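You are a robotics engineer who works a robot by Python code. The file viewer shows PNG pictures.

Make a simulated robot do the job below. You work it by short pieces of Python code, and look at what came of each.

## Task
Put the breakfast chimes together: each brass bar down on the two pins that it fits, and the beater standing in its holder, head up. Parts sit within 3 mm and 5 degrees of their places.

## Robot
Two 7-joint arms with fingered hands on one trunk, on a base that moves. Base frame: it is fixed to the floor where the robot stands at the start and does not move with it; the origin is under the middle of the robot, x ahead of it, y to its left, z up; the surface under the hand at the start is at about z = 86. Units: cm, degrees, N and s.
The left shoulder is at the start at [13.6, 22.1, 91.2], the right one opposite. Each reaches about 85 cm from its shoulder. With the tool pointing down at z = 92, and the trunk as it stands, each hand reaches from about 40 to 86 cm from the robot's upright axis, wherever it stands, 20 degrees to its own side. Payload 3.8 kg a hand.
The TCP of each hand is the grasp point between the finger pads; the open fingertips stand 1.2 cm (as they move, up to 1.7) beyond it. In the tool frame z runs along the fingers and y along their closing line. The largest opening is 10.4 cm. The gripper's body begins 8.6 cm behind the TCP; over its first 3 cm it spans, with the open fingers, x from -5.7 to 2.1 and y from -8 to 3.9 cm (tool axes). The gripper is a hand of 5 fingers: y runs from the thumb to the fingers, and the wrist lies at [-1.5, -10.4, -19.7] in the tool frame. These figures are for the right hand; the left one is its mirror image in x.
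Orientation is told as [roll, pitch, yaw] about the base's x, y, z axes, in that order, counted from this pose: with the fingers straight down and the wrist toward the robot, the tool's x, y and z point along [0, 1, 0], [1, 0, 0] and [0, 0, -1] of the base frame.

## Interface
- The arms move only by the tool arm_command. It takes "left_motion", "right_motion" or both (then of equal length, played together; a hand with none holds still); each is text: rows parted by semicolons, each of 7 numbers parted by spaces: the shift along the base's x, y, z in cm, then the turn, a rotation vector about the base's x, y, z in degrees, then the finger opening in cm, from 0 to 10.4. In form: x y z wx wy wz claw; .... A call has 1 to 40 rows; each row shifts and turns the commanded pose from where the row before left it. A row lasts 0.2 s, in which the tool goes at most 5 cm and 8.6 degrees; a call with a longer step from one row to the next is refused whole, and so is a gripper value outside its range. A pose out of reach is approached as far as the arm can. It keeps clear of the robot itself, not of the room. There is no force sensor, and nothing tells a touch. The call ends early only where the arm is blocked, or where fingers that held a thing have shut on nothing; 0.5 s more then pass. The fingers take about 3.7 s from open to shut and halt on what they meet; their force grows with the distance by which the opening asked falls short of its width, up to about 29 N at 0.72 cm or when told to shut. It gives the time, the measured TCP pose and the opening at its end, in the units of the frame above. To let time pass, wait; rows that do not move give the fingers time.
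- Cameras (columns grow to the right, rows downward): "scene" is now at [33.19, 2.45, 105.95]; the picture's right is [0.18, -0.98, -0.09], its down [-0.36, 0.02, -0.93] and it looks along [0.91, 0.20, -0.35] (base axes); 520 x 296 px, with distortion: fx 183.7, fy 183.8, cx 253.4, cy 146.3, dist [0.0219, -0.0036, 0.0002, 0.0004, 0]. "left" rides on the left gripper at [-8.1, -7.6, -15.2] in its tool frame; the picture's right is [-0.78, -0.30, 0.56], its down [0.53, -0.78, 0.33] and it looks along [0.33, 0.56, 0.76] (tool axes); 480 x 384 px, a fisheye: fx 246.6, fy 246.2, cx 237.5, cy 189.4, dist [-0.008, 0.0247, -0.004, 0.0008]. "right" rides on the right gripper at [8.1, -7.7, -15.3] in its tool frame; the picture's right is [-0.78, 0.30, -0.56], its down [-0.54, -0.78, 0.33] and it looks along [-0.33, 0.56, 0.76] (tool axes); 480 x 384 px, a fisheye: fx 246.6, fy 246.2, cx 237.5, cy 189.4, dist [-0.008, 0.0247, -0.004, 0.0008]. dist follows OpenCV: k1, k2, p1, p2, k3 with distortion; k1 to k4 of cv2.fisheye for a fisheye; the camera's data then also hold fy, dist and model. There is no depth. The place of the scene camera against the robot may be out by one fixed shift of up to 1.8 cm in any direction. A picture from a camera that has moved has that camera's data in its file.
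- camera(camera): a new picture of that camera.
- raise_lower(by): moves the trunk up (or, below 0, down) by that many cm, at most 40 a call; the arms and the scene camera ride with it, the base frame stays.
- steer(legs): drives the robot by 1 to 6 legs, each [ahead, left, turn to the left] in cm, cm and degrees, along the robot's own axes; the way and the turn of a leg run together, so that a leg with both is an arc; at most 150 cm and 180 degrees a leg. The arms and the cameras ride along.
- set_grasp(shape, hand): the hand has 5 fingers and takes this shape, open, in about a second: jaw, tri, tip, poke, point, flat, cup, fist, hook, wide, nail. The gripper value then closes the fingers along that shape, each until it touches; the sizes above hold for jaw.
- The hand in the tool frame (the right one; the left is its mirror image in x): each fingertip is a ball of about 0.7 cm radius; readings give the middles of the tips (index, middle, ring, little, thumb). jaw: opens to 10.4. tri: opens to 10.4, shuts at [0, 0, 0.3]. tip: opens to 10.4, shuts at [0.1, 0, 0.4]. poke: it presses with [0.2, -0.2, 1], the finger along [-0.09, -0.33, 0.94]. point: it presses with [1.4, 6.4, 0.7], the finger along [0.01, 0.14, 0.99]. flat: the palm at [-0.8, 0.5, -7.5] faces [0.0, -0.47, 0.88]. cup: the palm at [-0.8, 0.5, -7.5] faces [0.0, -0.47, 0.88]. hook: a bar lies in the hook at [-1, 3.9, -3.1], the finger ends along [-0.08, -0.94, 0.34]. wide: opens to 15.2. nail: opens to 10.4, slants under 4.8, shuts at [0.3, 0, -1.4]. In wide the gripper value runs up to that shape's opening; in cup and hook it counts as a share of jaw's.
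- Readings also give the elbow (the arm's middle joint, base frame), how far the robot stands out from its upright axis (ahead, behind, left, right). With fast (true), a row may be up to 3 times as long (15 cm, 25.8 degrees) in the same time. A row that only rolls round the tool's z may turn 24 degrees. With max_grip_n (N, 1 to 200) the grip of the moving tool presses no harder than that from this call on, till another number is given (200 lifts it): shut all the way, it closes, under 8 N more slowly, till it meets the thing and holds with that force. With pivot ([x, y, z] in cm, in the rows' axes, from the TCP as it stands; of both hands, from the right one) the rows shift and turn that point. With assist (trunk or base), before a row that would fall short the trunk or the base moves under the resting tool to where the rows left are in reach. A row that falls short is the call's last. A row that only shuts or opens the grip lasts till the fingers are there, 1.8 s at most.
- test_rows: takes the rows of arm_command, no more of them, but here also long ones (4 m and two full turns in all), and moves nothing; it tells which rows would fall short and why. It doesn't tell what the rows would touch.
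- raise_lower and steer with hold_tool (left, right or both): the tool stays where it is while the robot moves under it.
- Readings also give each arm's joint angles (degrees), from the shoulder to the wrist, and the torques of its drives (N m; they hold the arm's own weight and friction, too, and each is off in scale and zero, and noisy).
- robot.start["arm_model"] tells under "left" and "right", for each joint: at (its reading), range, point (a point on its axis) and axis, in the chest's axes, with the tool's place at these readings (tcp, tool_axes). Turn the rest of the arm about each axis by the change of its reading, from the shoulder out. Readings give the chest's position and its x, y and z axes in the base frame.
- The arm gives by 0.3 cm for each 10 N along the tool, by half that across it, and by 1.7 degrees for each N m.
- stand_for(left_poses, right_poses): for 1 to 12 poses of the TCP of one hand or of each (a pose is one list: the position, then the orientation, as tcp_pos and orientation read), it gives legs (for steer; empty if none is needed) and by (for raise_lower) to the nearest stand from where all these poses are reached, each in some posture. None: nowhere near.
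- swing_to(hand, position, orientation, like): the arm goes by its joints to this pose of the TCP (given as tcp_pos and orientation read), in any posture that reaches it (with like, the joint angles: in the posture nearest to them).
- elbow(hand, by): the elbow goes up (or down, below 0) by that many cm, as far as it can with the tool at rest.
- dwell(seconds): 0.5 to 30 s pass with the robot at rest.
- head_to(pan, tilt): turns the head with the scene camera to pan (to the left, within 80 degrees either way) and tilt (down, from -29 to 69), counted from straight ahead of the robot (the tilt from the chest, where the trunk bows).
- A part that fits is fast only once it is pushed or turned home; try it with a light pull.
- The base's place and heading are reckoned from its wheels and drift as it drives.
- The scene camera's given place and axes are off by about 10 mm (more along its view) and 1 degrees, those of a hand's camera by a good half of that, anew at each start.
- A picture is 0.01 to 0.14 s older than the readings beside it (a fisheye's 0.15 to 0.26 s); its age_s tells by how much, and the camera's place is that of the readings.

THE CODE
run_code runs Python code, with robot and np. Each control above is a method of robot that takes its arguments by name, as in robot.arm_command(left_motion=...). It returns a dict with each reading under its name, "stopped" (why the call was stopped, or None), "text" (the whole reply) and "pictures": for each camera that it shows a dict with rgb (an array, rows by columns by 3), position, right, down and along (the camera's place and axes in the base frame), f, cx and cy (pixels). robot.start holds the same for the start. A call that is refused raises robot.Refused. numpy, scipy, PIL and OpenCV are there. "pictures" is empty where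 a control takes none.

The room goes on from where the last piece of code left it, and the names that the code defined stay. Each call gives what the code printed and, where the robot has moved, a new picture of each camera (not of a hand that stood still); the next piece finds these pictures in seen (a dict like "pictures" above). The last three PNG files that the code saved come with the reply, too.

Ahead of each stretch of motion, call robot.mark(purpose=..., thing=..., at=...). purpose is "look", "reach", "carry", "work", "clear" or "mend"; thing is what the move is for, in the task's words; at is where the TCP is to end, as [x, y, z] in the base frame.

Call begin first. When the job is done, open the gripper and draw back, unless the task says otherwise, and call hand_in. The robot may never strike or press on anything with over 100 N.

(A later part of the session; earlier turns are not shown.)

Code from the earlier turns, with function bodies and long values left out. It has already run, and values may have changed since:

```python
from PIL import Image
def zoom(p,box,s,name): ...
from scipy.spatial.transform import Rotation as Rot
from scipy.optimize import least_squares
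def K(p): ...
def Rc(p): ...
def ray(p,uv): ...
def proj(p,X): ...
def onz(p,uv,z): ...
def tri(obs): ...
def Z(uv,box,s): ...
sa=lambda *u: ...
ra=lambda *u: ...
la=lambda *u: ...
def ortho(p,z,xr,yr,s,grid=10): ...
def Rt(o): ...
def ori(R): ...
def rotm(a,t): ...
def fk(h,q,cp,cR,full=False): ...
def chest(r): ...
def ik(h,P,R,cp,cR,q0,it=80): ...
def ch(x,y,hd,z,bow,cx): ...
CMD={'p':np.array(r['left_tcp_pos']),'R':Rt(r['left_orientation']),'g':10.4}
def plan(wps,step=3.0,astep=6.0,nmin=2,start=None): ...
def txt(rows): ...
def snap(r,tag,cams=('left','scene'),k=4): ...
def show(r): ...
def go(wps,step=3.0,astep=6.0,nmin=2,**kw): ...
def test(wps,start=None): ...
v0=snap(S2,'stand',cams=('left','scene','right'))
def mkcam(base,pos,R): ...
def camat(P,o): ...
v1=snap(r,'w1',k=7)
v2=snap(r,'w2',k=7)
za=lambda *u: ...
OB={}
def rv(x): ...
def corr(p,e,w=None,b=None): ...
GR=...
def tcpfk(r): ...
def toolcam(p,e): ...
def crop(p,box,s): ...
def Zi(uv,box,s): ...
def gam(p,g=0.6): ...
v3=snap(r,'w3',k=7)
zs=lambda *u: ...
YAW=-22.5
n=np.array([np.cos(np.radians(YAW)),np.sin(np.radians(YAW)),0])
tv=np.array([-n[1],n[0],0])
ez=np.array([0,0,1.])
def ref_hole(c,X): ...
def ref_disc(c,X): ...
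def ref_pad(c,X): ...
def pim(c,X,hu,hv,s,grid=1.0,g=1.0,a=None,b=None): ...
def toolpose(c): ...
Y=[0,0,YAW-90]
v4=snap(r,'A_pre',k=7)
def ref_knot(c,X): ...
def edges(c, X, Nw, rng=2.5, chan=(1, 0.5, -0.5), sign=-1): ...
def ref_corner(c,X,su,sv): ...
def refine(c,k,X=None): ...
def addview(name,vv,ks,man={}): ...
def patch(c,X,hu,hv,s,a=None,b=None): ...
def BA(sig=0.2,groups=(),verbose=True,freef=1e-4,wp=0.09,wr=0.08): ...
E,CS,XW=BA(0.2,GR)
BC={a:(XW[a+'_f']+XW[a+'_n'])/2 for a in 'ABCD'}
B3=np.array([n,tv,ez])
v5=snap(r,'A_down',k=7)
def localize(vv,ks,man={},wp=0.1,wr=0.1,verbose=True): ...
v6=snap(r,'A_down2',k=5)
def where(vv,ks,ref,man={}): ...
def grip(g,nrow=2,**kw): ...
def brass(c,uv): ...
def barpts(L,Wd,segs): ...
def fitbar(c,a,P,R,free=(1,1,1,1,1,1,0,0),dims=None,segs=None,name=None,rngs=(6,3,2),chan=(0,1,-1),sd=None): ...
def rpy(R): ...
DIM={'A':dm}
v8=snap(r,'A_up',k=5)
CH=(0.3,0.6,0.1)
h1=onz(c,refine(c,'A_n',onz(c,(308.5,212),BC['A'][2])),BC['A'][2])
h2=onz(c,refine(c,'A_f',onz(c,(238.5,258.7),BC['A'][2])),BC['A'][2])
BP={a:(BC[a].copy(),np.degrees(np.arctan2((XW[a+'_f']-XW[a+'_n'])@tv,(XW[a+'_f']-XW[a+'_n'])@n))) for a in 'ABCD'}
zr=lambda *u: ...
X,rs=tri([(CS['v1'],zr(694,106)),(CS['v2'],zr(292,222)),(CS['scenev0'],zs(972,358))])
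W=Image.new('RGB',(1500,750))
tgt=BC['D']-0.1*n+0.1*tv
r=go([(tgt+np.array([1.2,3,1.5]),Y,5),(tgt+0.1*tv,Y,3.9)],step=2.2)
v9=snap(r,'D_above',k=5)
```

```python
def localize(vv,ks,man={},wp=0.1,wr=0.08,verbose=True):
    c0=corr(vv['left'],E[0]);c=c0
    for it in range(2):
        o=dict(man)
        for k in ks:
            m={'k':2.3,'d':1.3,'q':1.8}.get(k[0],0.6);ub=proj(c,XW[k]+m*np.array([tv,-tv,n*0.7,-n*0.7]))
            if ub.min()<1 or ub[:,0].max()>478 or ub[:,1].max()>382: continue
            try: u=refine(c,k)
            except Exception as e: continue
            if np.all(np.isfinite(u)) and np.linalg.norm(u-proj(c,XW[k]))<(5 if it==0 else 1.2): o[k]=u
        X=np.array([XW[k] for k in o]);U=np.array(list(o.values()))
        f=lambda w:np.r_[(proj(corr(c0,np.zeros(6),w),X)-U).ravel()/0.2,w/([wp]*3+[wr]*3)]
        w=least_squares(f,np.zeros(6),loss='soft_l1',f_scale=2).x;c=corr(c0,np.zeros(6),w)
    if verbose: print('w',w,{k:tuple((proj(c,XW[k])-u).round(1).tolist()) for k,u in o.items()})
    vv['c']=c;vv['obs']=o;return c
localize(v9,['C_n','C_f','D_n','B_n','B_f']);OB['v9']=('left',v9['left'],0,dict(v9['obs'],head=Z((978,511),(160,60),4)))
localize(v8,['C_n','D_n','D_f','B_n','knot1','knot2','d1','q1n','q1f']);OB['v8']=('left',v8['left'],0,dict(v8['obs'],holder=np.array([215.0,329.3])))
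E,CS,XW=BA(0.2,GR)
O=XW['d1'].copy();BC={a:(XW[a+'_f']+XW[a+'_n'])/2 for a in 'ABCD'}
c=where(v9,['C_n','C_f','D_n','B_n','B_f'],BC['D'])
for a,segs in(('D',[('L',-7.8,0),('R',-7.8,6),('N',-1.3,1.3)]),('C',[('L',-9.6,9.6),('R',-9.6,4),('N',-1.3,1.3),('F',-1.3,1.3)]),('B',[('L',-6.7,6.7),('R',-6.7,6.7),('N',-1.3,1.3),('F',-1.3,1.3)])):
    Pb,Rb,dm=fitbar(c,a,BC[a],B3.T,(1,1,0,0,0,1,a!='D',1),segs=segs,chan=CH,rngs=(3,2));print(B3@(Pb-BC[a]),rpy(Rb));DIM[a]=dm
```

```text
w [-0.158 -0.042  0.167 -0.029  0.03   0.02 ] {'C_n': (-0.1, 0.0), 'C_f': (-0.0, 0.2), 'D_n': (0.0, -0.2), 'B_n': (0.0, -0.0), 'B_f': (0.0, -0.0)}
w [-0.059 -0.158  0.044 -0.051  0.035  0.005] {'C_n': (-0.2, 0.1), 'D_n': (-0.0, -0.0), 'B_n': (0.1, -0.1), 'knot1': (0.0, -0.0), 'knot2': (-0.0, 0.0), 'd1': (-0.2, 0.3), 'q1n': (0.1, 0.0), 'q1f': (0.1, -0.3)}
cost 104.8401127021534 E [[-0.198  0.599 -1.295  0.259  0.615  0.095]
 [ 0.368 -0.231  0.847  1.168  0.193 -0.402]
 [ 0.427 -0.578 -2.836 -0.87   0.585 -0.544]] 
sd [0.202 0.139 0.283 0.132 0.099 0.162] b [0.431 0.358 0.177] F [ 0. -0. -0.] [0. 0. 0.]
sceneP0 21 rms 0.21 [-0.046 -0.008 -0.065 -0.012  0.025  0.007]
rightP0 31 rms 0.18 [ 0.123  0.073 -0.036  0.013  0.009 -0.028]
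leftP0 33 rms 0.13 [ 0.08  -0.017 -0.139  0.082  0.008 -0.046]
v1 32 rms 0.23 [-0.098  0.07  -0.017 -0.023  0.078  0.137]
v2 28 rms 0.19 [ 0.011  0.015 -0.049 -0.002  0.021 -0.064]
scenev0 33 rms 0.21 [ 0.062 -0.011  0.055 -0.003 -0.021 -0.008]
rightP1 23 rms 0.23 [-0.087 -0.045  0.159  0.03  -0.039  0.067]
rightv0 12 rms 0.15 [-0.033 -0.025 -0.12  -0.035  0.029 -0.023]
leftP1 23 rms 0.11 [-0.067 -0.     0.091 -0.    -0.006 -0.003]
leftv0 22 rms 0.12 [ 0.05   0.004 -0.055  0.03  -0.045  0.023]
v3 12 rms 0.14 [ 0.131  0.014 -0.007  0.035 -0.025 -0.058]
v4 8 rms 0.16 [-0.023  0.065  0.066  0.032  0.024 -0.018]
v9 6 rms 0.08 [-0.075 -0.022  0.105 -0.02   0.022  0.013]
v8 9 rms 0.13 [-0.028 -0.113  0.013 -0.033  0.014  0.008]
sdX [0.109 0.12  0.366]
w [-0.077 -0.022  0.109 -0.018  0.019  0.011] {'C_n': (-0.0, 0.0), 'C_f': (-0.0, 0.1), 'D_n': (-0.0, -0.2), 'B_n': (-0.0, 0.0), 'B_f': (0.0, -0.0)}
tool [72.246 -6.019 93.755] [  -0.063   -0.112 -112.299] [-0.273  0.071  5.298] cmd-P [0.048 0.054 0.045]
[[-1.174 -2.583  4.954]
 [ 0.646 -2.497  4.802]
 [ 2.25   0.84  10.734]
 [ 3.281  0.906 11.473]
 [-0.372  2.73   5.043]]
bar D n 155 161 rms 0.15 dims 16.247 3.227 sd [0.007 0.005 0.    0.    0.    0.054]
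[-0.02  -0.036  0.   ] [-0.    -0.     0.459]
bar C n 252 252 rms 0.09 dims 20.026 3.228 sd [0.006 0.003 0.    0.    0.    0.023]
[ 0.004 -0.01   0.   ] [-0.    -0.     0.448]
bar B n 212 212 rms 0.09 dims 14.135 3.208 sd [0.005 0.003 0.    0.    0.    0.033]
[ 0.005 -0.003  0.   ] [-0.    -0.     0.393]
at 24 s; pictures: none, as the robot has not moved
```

```python
P,R=toolpose(c);off=CMD['p']-P
YD=[0,0,YAW-90+0.3]
tgt=BC['D']-0.0*n-0.03*tv-0.25*ez+off
r=go([(tgt+2.2*ez,YD,3.6),(tgt,YD,3.6)],step=1.0);v10=snap(r,'D_down',k=5)
c=where(v10,['C_n','C_f','B_n','B_f'],BC['D']);print(B3@(onz(c,refine(c,'D_n'),XW['D_n'][2])-XW['D_n']))
zoom(v10['left'],(160,100,400,320),5,'a.png');zoom(v10['scene'],(280,90,380,200),9,'b.png')
```

```text
t 26.2 stop None tcp [72.53, -6.24, 88.45] [0.0, -0.2, -112.5] cmd [72.525 -6.185 88.252] [   0.     0.  -112.2] grip 3.63
 q [89.3, 0.4, -70.8, 45.1, 97.4, -71.2, -52.6] elbow [60.78, 30.82, 106.22] chest [23.0, 24.89, 111.63]
 tips [[-0.86, 2.54, 0.42], [1.01, 2.52, 0.36], [2.52, -0.75, -5.44], [3.55, -0.81, -6.18], [0.06, -2.53, 0.3]]
 tq [15.31, -0.19, 3.37, 1.95, 0.21, -0.05, 0.02]
w [ 0.034 -0.107 -0.045 -0.024  0.02   0.097] {'C_n': (-0.2, -0.1), 'C_f': (-0.0, 0.1), 'B_n': (0.0, 0.0), 'B_f': (0.1, 0.0)}
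tool [72.558 -6.302 88.403] [   0.045   -0.233 -112.388] [ 0.124 -0.072 -0.054] cmd-P [-0.075  0.096 -0.151]
[[-0.731 -2.615 -0.464]
 [ 1.139 -2.591 -0.403]
 [ 2.638  0.705  5.385]
 [ 3.667  0.77   6.126]
 [ 0.179  2.457 -0.364]]
[-0.008  0.004  0.   ]
at 26 s; pictures: scene, left, a.png, b.png
```

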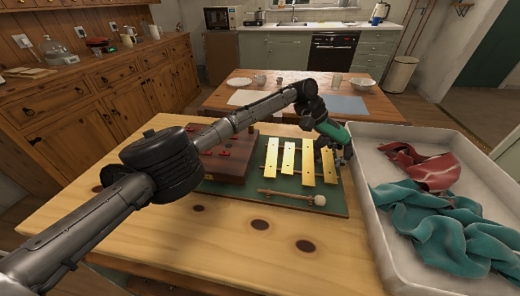

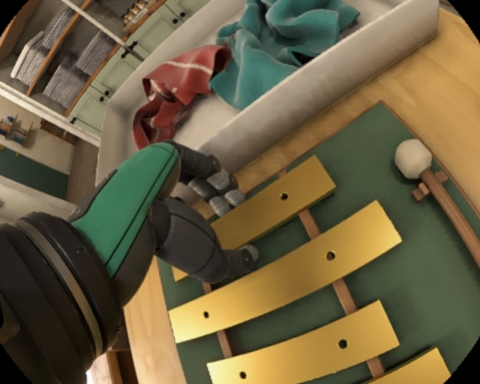

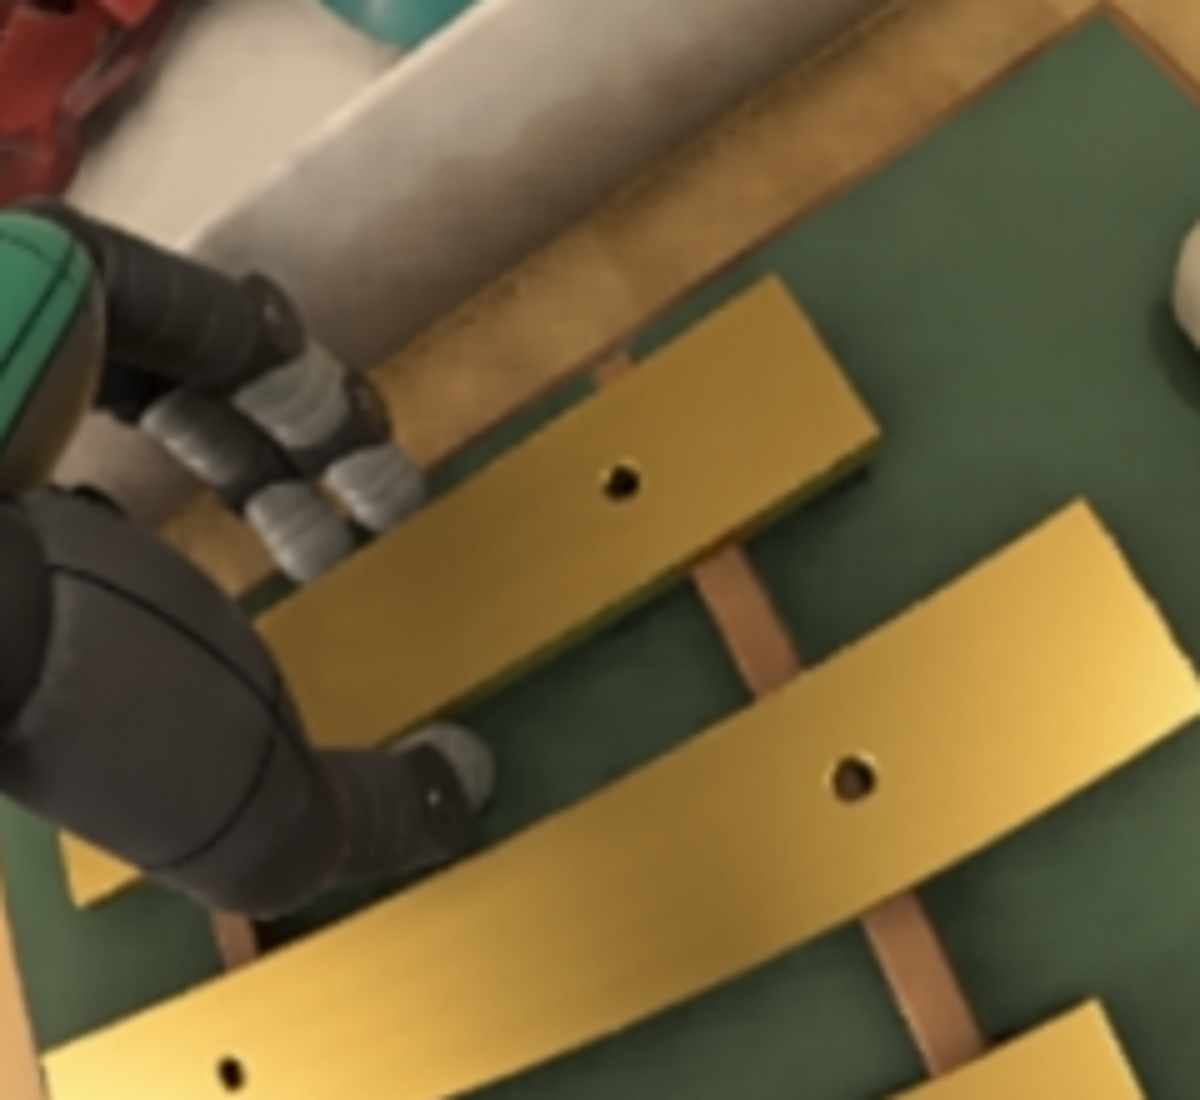

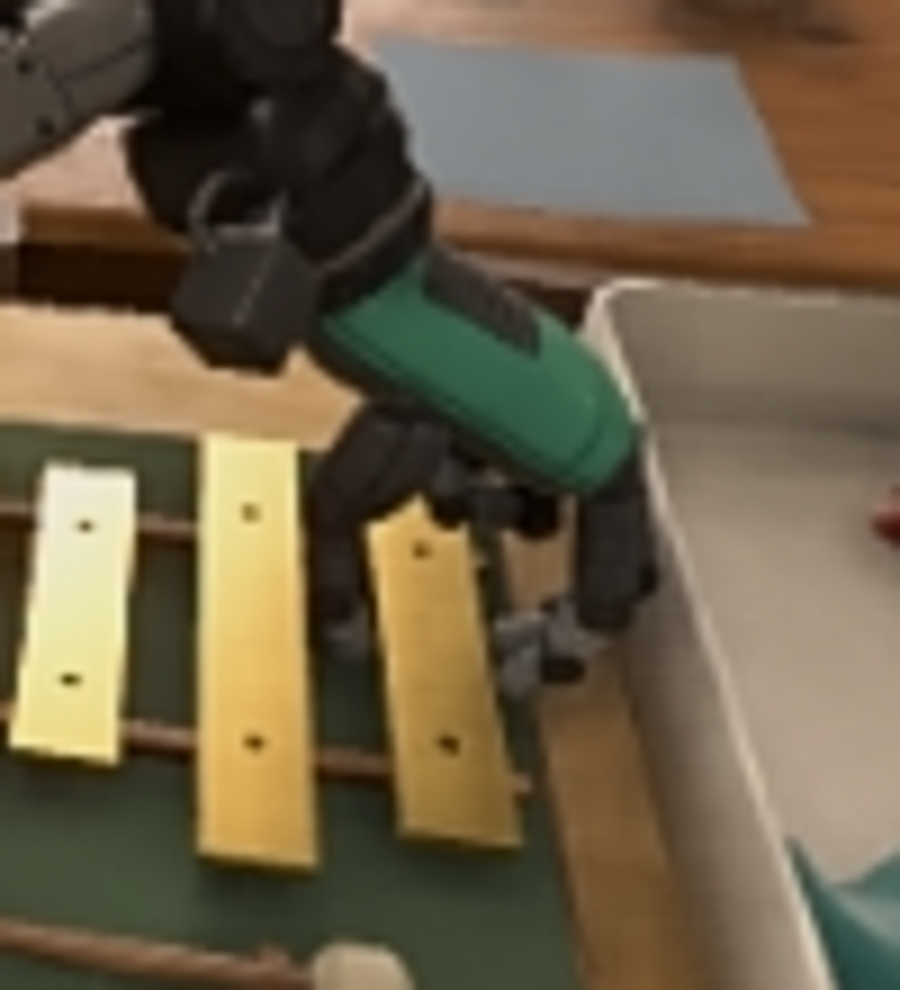

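```python
def wrench(r,r0,pts):
    P,R,jp,ax=fk('left',r['left_joint angles'],*chest(r),True);dt=np.array(r['left_joint torques'])-np.array(r0['left_joint torques'])
    sd=np.array([.6,.8,.5,.4,.06,.06,.03])
    for nm,pt in pts.items():
        J=np.cross(ax,P+R@np.array(pt)-jp)/100;F,res,_,_=np.linalg.lstsq(J/sd[:,None],-dt/sd,rcond=None);print(nm,B3@F,res)
cp={'thumbback':[0,-3.9,0],'thumbtip':[0,-2.5,1],'ftip':[0,2.5,1.1],'fback':[1,4,.6],'knuckle':[1,5.8,-2.5]}
wrench(v10['r'],v9['r'],cp);print();wrench(v6['r'],v4['r'],cp);print();wrench(v5['r'],v4['r'],cp)
v3['c']=CS['v3'];v4['c']=CS['v4'];v2['c']=CS['v2'];v1['c']=CS['v1']
W=Image.new('RGB',(1500,1000))
for i,v in enumerate((v10,v4,v2)):
    W.paste(pim(v['c'],BC['D']-15*n-3*tv-1.5*ez,2.4,2.4,100,0.5,0.7),(500*i,0));print(B3@(v['c']['position']-(BC['D']-15*n-3*tv-1.5*ez)))
W.paste(pim(v4['c'],BC['A']-5.4*n+3*tv-1*ez,2.4,2.4,100,0.5,0.5,a=ez,b=n),(0,500))
W.paste(pim(CS['sceneP0'],BC['D']-8.12*n,2.4,4.8,100,0.5,0.6,a=ez,b=tv),(500,500))
W.save('a.png')
```

```text
thumbback [ 0.805 -1.637  4.38 ] [2.895]
thumbtip [ 0.775 -1.293  4.358] [2.042]
ftip [ 0.779 -0.394  4.156] [0.478]
fback [ 0.622 -0.174  4.095] [0.997]
knuckle [0.672 0.033 3.898] [0.704]

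thumbback [ 0.202 -2.403  5.001] [0.889]
thumbtip [ 0.168 -2.017  4.923] [0.493]
ftip [ 0.107 -1.134  4.571] [0.934]
fback [-0.05  -0.956  4.472] [2.236]
knuckle [ 0.015 -0.911  4.25 ] [2.705]

thumbback [ 0.148 -0.429  6.994] [2.64]
thumbtip [ 0.128 -0.007  6.916] [2.145]
ftip [0.124 1.224 6.431] [3.184]
fback [-0.117  1.564  6.253] [6.173]
knuckle [-0.009  1.919  5.737] [8.629]
[ 7.037 11.704 17.521]
[ 6.707 28.238 19.343]
[-2.125 38.873 32.12 ]
at 26 s; pictures: a.png
```

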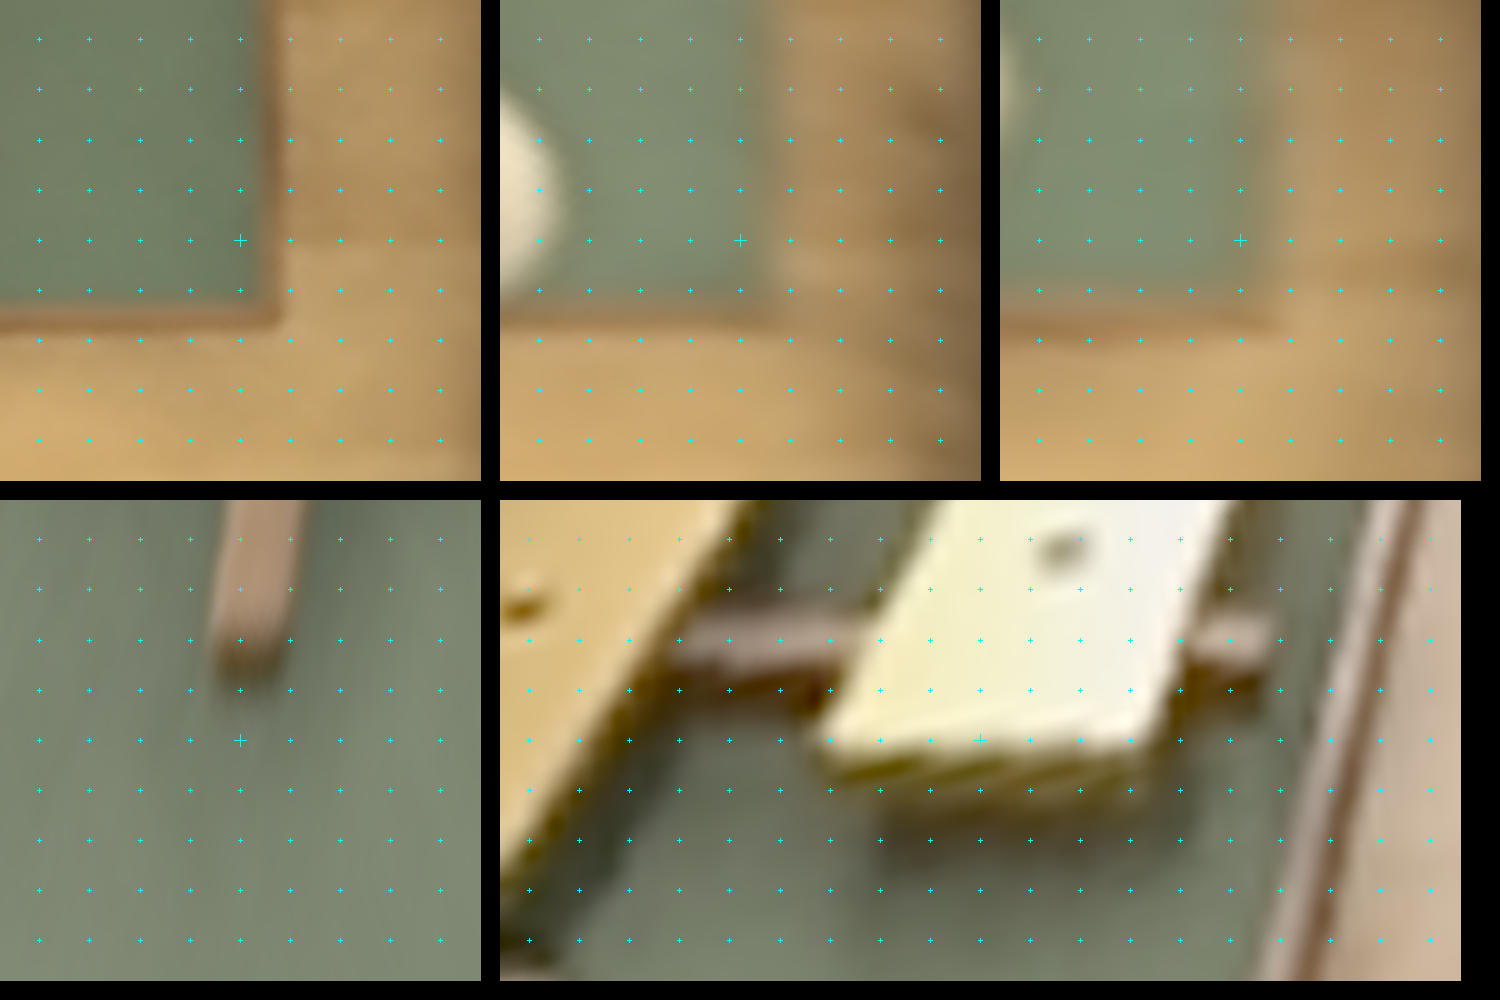

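```python
r=go([(CMD['p'],rv(-1.2*n)@CMD['R'],0)],nmin=2,max_grip_n=8) if False else None
rows=[np.r_[0,0,0,-1.2*n,0],np.r_[[0]*6,0],np.r_[[0]*6,0]]
r=robot.arm_command(left_motion=txt(rows),max_grip_n=8);CMD['R']=rv(-1.2*n)@CMD['R'];CMD['g']=0;show(r)
v11=snap(r,'D_grip',k=5)
c=where(v11,['C_n','C_f','B_n','B_f'],BC['D'])
Pb,Rb,_=fitbar(c,'D',BC['D'],B3.T,dims=DIM['D'],name='a.png',chan=CH,rngs=(8,4,2));print(B3@(Pb-BC['D']),rpy(Rb))
P,R=toolpose(c);GP,GR_=R.T@(Pb-P),R.T@Rb;print(GP)
```

```text
t 27.3 stop None tcp [72.45, -6.1, 88.4] [0.4, -0.9, -112.5] cmd [72.525 -6.185 88.252] [  -0.006   -1.2   -112.2  ] grip 2.84
 q [88.9, 1.2, -70.4, 46.3, 97.4, -70.7, -52.6] elbow [61.01, 31.42, 105.9] chest [23.02, 24.93, 111.62]
 tips [[-0.84, 1.97, 0.41], [0.84, 1.95, 0.35], [2.48, -0.61, -5.84], [3.68, -0.83, -6.38], [-0.08, -2.37, 0.29]]
 tq [15.6, -1.68, 3.55, 2.42, 0.51, 0.37, 0.01]
w [-0.083  0.008  0.01  -0.015  0.03   0.073] {'C_n': (-0.2, -0.1), 'C_f': (-0.1, 0.0), 'B_n': (0.1, 0.0), 'B_f': (0.2, -0.0)}
tool [72.574 -6.221 88.428] [   0.298   -0.93  -112.377] [ 0.107  0.01  -0.029] cmd-P [-0.059  0.015 -0.176]
[[-0.727 -1.968 -0.411]
 [ 0.953 -1.944 -0.343]
 [ 2.555  0.72   5.813]
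 [ 3.752  0.951  6.356]
 [ 0.023  2.375 -0.358]]
bar D n 112 113 rms 0.15 dims 16.247 3.227 sd [0.017 0.037 0.067 0.731 0.559 0.269]
[-0.035  0.141  0.039] [0.641 0.093 0.705]
[-0.141 -0.131 -0.071]
at 27 s; pictures: scene, left, a.png
```

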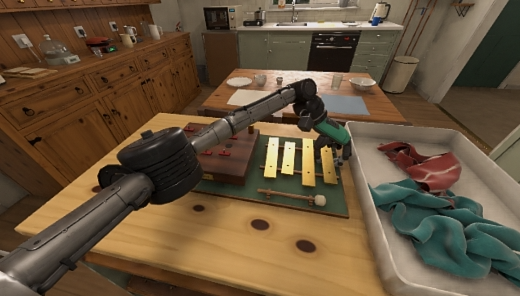

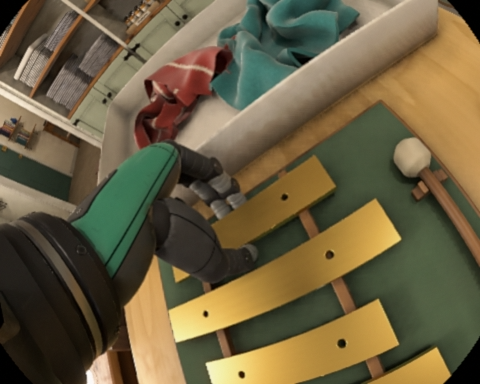

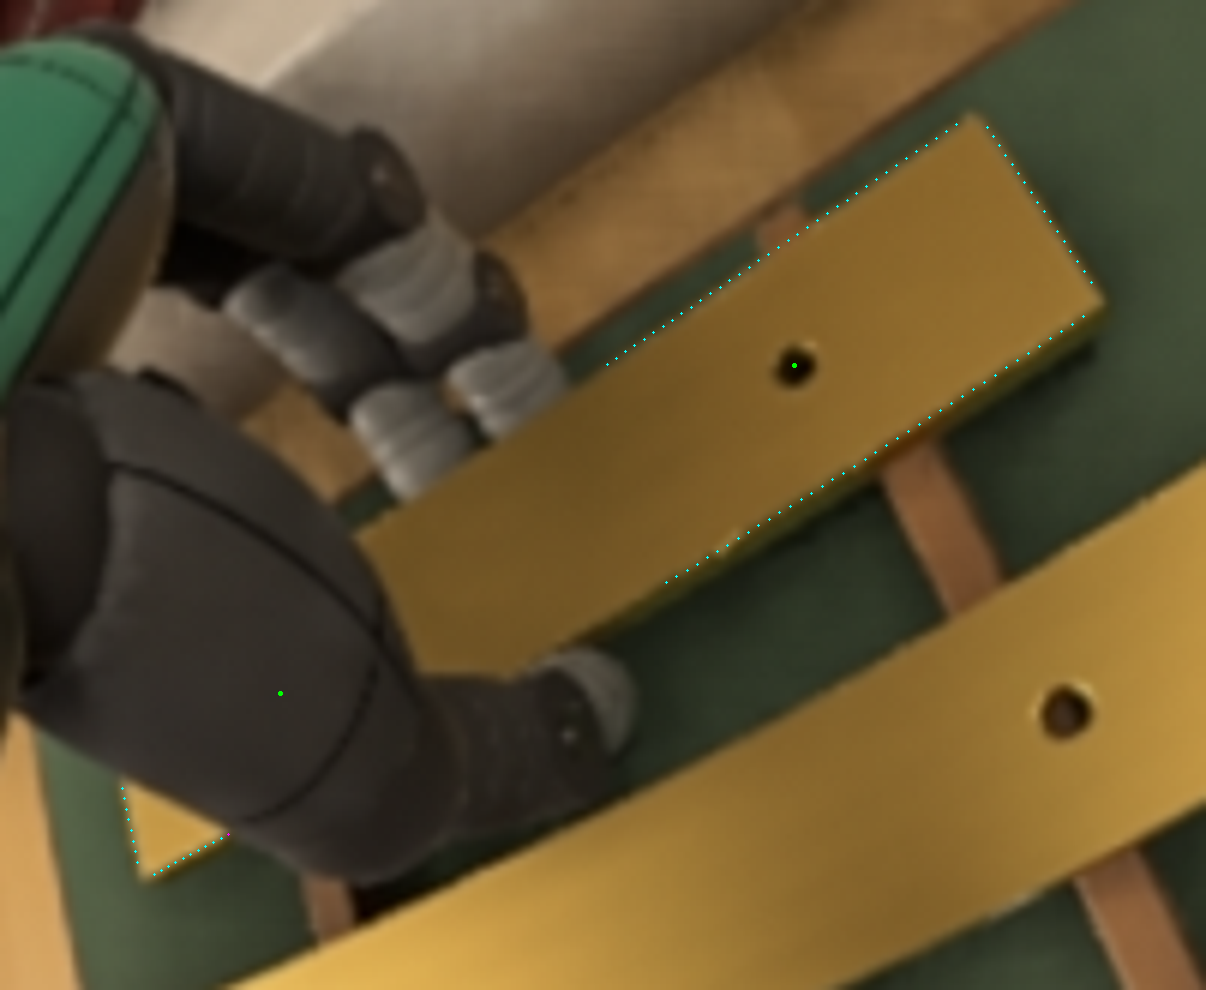

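```python
def held(vv,a,name=None,rngs=(6,3,2)):
    global GP,GR_
    t=toolcam(vv['left'],E[0]);Pb,Rb,_=fitbar(t,a,GP,GR_,dims=DIM[a],name=name,chan=CH,rngs=rngs)
    print('in tool',Pb,Rot.from_matrix(np.diag([1,-1,-1])@Rb).as_euler('xyz',degrees=True));GP,GR_=Pb,Rb
held(v11,'D')
robot.mark(purpose="carry",thing="brass bar (second shortest) to its pins",at=[83.5,26.1,92.8])
r=go([(CMD['p']+0.9*ez,CMD['R'],0)],step=0.5);v12=snap(r,'D_up1',k=5);held(v12,'D','a.png')
r=robot.dwell(seconds=1.0);show(r);v13=snap(r,'D_up2',k=5);held(v13,'D','b.png')
```

```text
bar D n 112 113 rms 0.15 dims 16.247 3.227 sd [0.006 0.04  0.068 0.734 0.553 0.271]
in tool [-0.141 -0.131 -0.072] [1.58  0.386 0.582]
t 28.4 stop None tcp [72.34, -6.13, 88.93] [0.2, -1.2, -112.5] cmd [72.525 -6.185 89.152] [  -0.006   -1.2   -112.2  ] grip 2.67
 q [89.2, 1.4, -70.0, 46.7, 97.5, -71.0, -52.2] elbow [60.84, 31.57, 106.28] chest [23.1, 24.88, 111.6]
 tips [[-0.79, 1.83, 0.41], [0.77, 1.9, 0.42], [2.5, -0.62, -6.52], [3.71, -0.6, -6.96], [0.01, -2.32, 0.31]]
 tq [19.65, -0.5, 5.74, 3.28, 0.74, 0.48, 0.14]
bar D n 113 113 rms 0.14 dims 16.247 3.227 sd [0.007 0.041 0.07  0.775 0.59  0.28 ]
in tool [-0.157 -0.144  0.028] [ 1.247 -0.304  0.988]
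t 29.4 stop None tcp [72.37, -6.12, 88.93] [0.3, -1.2, -112.4] cmd [72.525 -6.185 89.152] [  -0.006   -1.2   -112.2  ] grip 2.67
 q [89.2, 1.4, -70.0, 46.6, 97.5, -71.0, -52.2] elbow [60.84, 31.57, 106.28] chest [23.11, 24.88, 111.6]
 tips [[-0.79, 1.83, 0.41], [0.77, 1.9, 0.42], [2.58, -0.4, -6.49], [3.66, -0.59, -7.06], [0.01, -2.32, 0.31]]
 tq [19.16, -1.27, 5.73, 3.17, 0.84, 0.49, 0.09]
bar D n 113 113 rms 0.17 dims 16.247 3.227 sd [0.007 0.041 0.071 0.763 0.587 0.287]
in tool [-0.159 -0.18  -0.024] [ 1.872 -0.074  0.761]
at 29 s; pictures: scene, left, a.png, b.png
```

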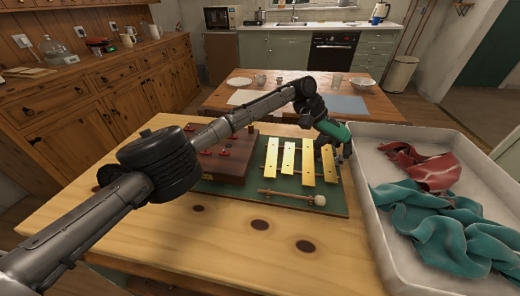

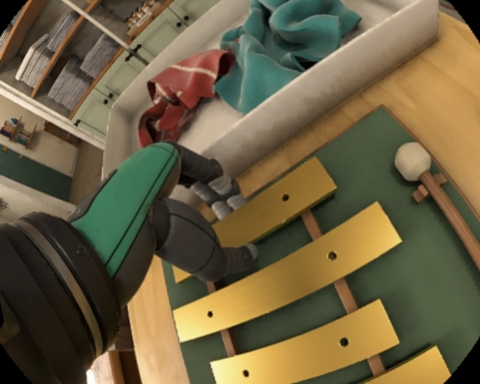

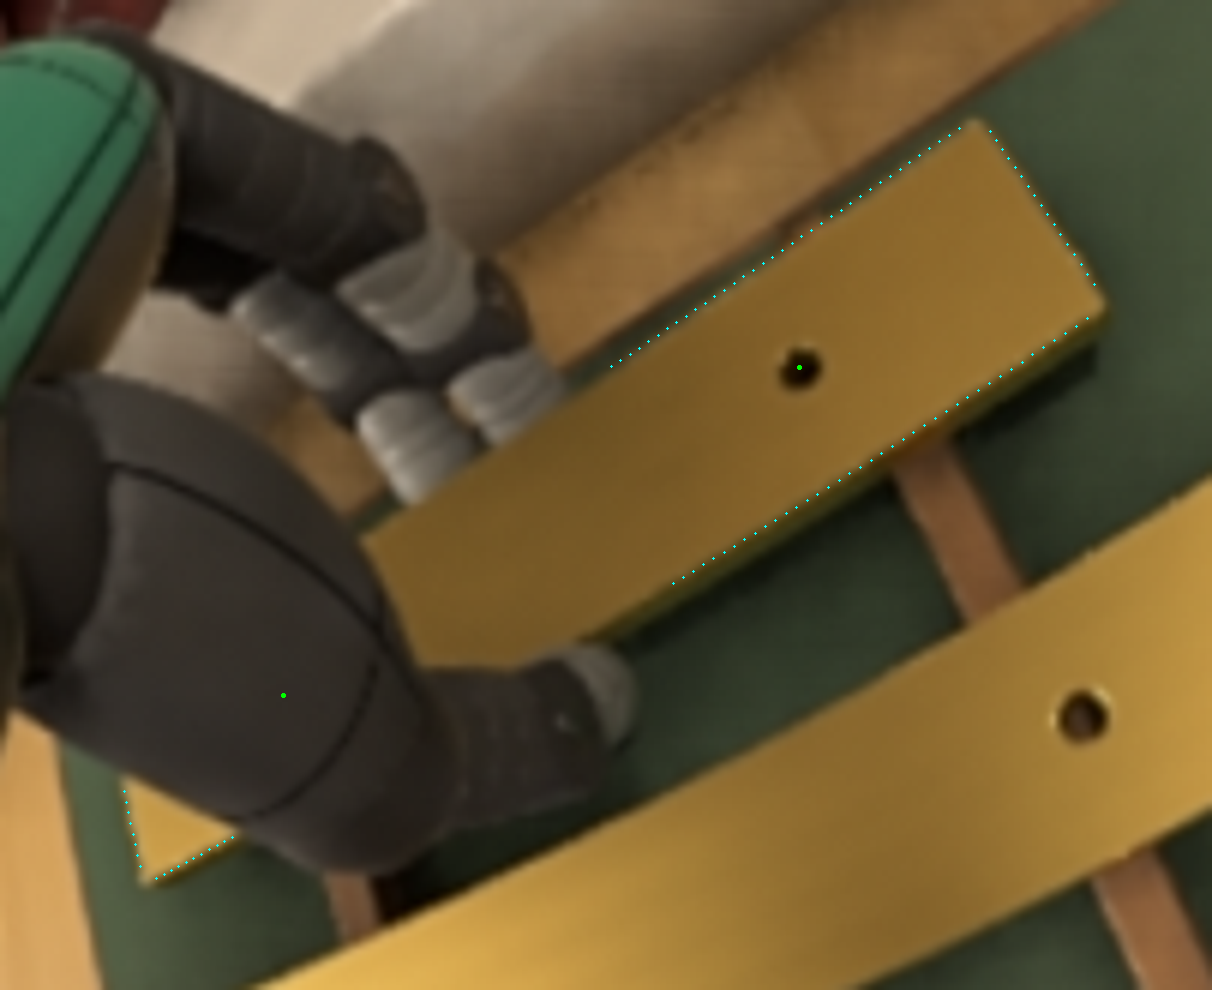

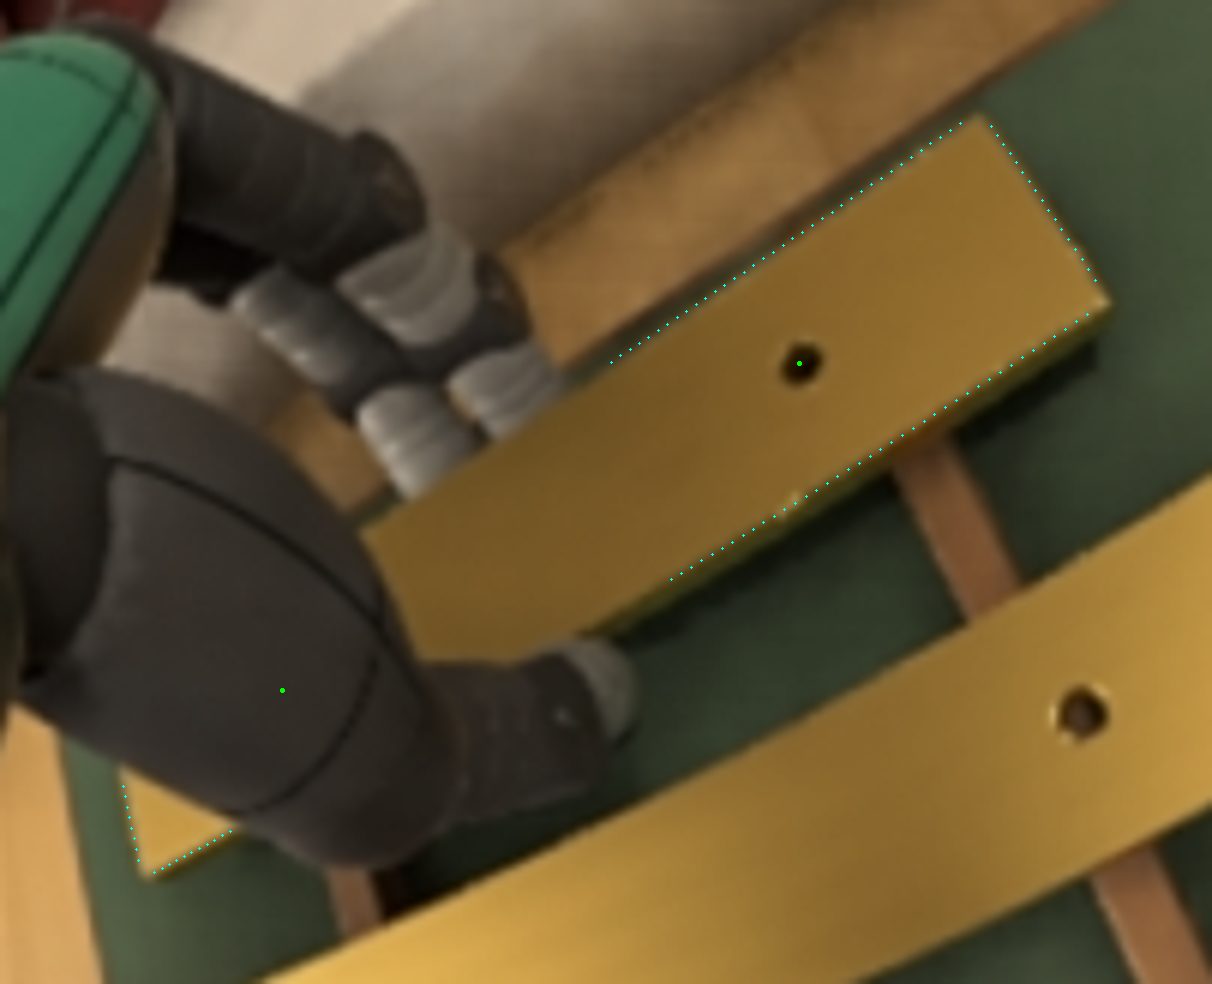

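```python
PAIR={'B':1,'D':2,'A':3,'C':4}
def boxmodel():
    def mod(x):
        a=np.array([np.cos(np.radians(x[2])),np.sin(np.radians(x[2]))]);b=np.array([-a[1],a[0]]);o={}
        for nm,i in PAIR.items():
            cc=x[:2]+b*x[3]*(i-1);o['d%d'%i]=cc
            for e,sg in(('n',-1),('f',1)):
                o['q%d%s'%(i,e)]=o['p%d%s'%(i,e)]=cc+sg*a*x[4]*DIM[nm][0]/2
        return o
    s=least_squares(lambda x:np.concatenate([(v-XW[k][:2])*(0.5 if k[0]=='p' else 1) for k,v in mod(x).items()]),np.r_[O[:2],YAW,5.2,0.552])
    print('box',s.x,'rms',np.sqrt(np.mean(s.fun**2)));return s.x,mod(s.x)
BX,BM=boxmodel();ZB=XW['d1'][2];print(ZB,XW['p1n'][2],XW['q1n'][2],XW['holder'][2])
def barcmd(a,ztop,off):
    Rb=rv([0,0,BX[2]]);R=Rb@GR_.T;return np.r_[BM['d%d'%PAIR[a]],ztop]-R@GP+off,R
GR_=np.diag([1,-1,-1])@Rot.from_euler('xyz',[1.2,-0.1,0.8],degrees=True).as_matrix();GP=np.array([-0.158,-0.16,0.0])
tp,tR=barcmd('D',94.8,np.array([0.1,0,0.2]));print(tp,ori(tR))
p0=CMD['p'].copy()
def at(p,z): return np.r_[p[:2],z]
r=go([(at(p0+0.3*tv,91.5),CMD['R'],0),(at(p0+0.25*(tp-p0),95.3),tR,0),(at(p0+0.55*(tp-p0),96.6),tR,0),(at(p0+0.85*(tp-p0),96.4),tR,0),(tp,tR,0)],step=2.0)
v14=snap(r,'D_over',k=7);held(v14,'D')
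zoom(v14['left'],(150,60,450,384),4,'a.png');zoom(v14['scene'],(150,90,270,200),8,'b.png')
```

```text
box [ 81.559  21.452 -22.209   5.204   0.551] rms 0.02343076805785081
91.56014069410435 93.19545990272901 91.77581802278276 94.67792327307939
[83.709 26.061 95.003] [  -0.083   -1.201 -113.009]
t 34.7 stop None tcp [83.65, 26.08, 94.94] [-0.2, -1.4, -112.9] cmd [83.709 26.061 95.003] [  -0.083   -1.201 -113.009] grip 2.61
 q [88.4, 45.4, -62.4, 66.6, 111.0, -91.2, -69.1] elbow [62.4, 53.43, 107.49] chest [23.12, 24.91, 111.58]
 tips [[-0.85, 1.83, 0.38], [1.01, 1.84, 0.4], [2.58, -0.4, -6.49], [3.66, -0.59, -7.06], [0.01, -2.32, 0.31]]
 tq [17.38, 1.37, 6.89, 2.16, 0.98, 0.2, 0.13]
bar D n 111 113 rms 0.16 dims 16.247 3.227 sd [0.008 0.042 0.072 0.796 0.64  0.306]
in tool [-0.169 -0.15   0.009] [ 2.004 -0.958  1.287]
at 35 s; pictures: scene, left, a.png, b.png
```

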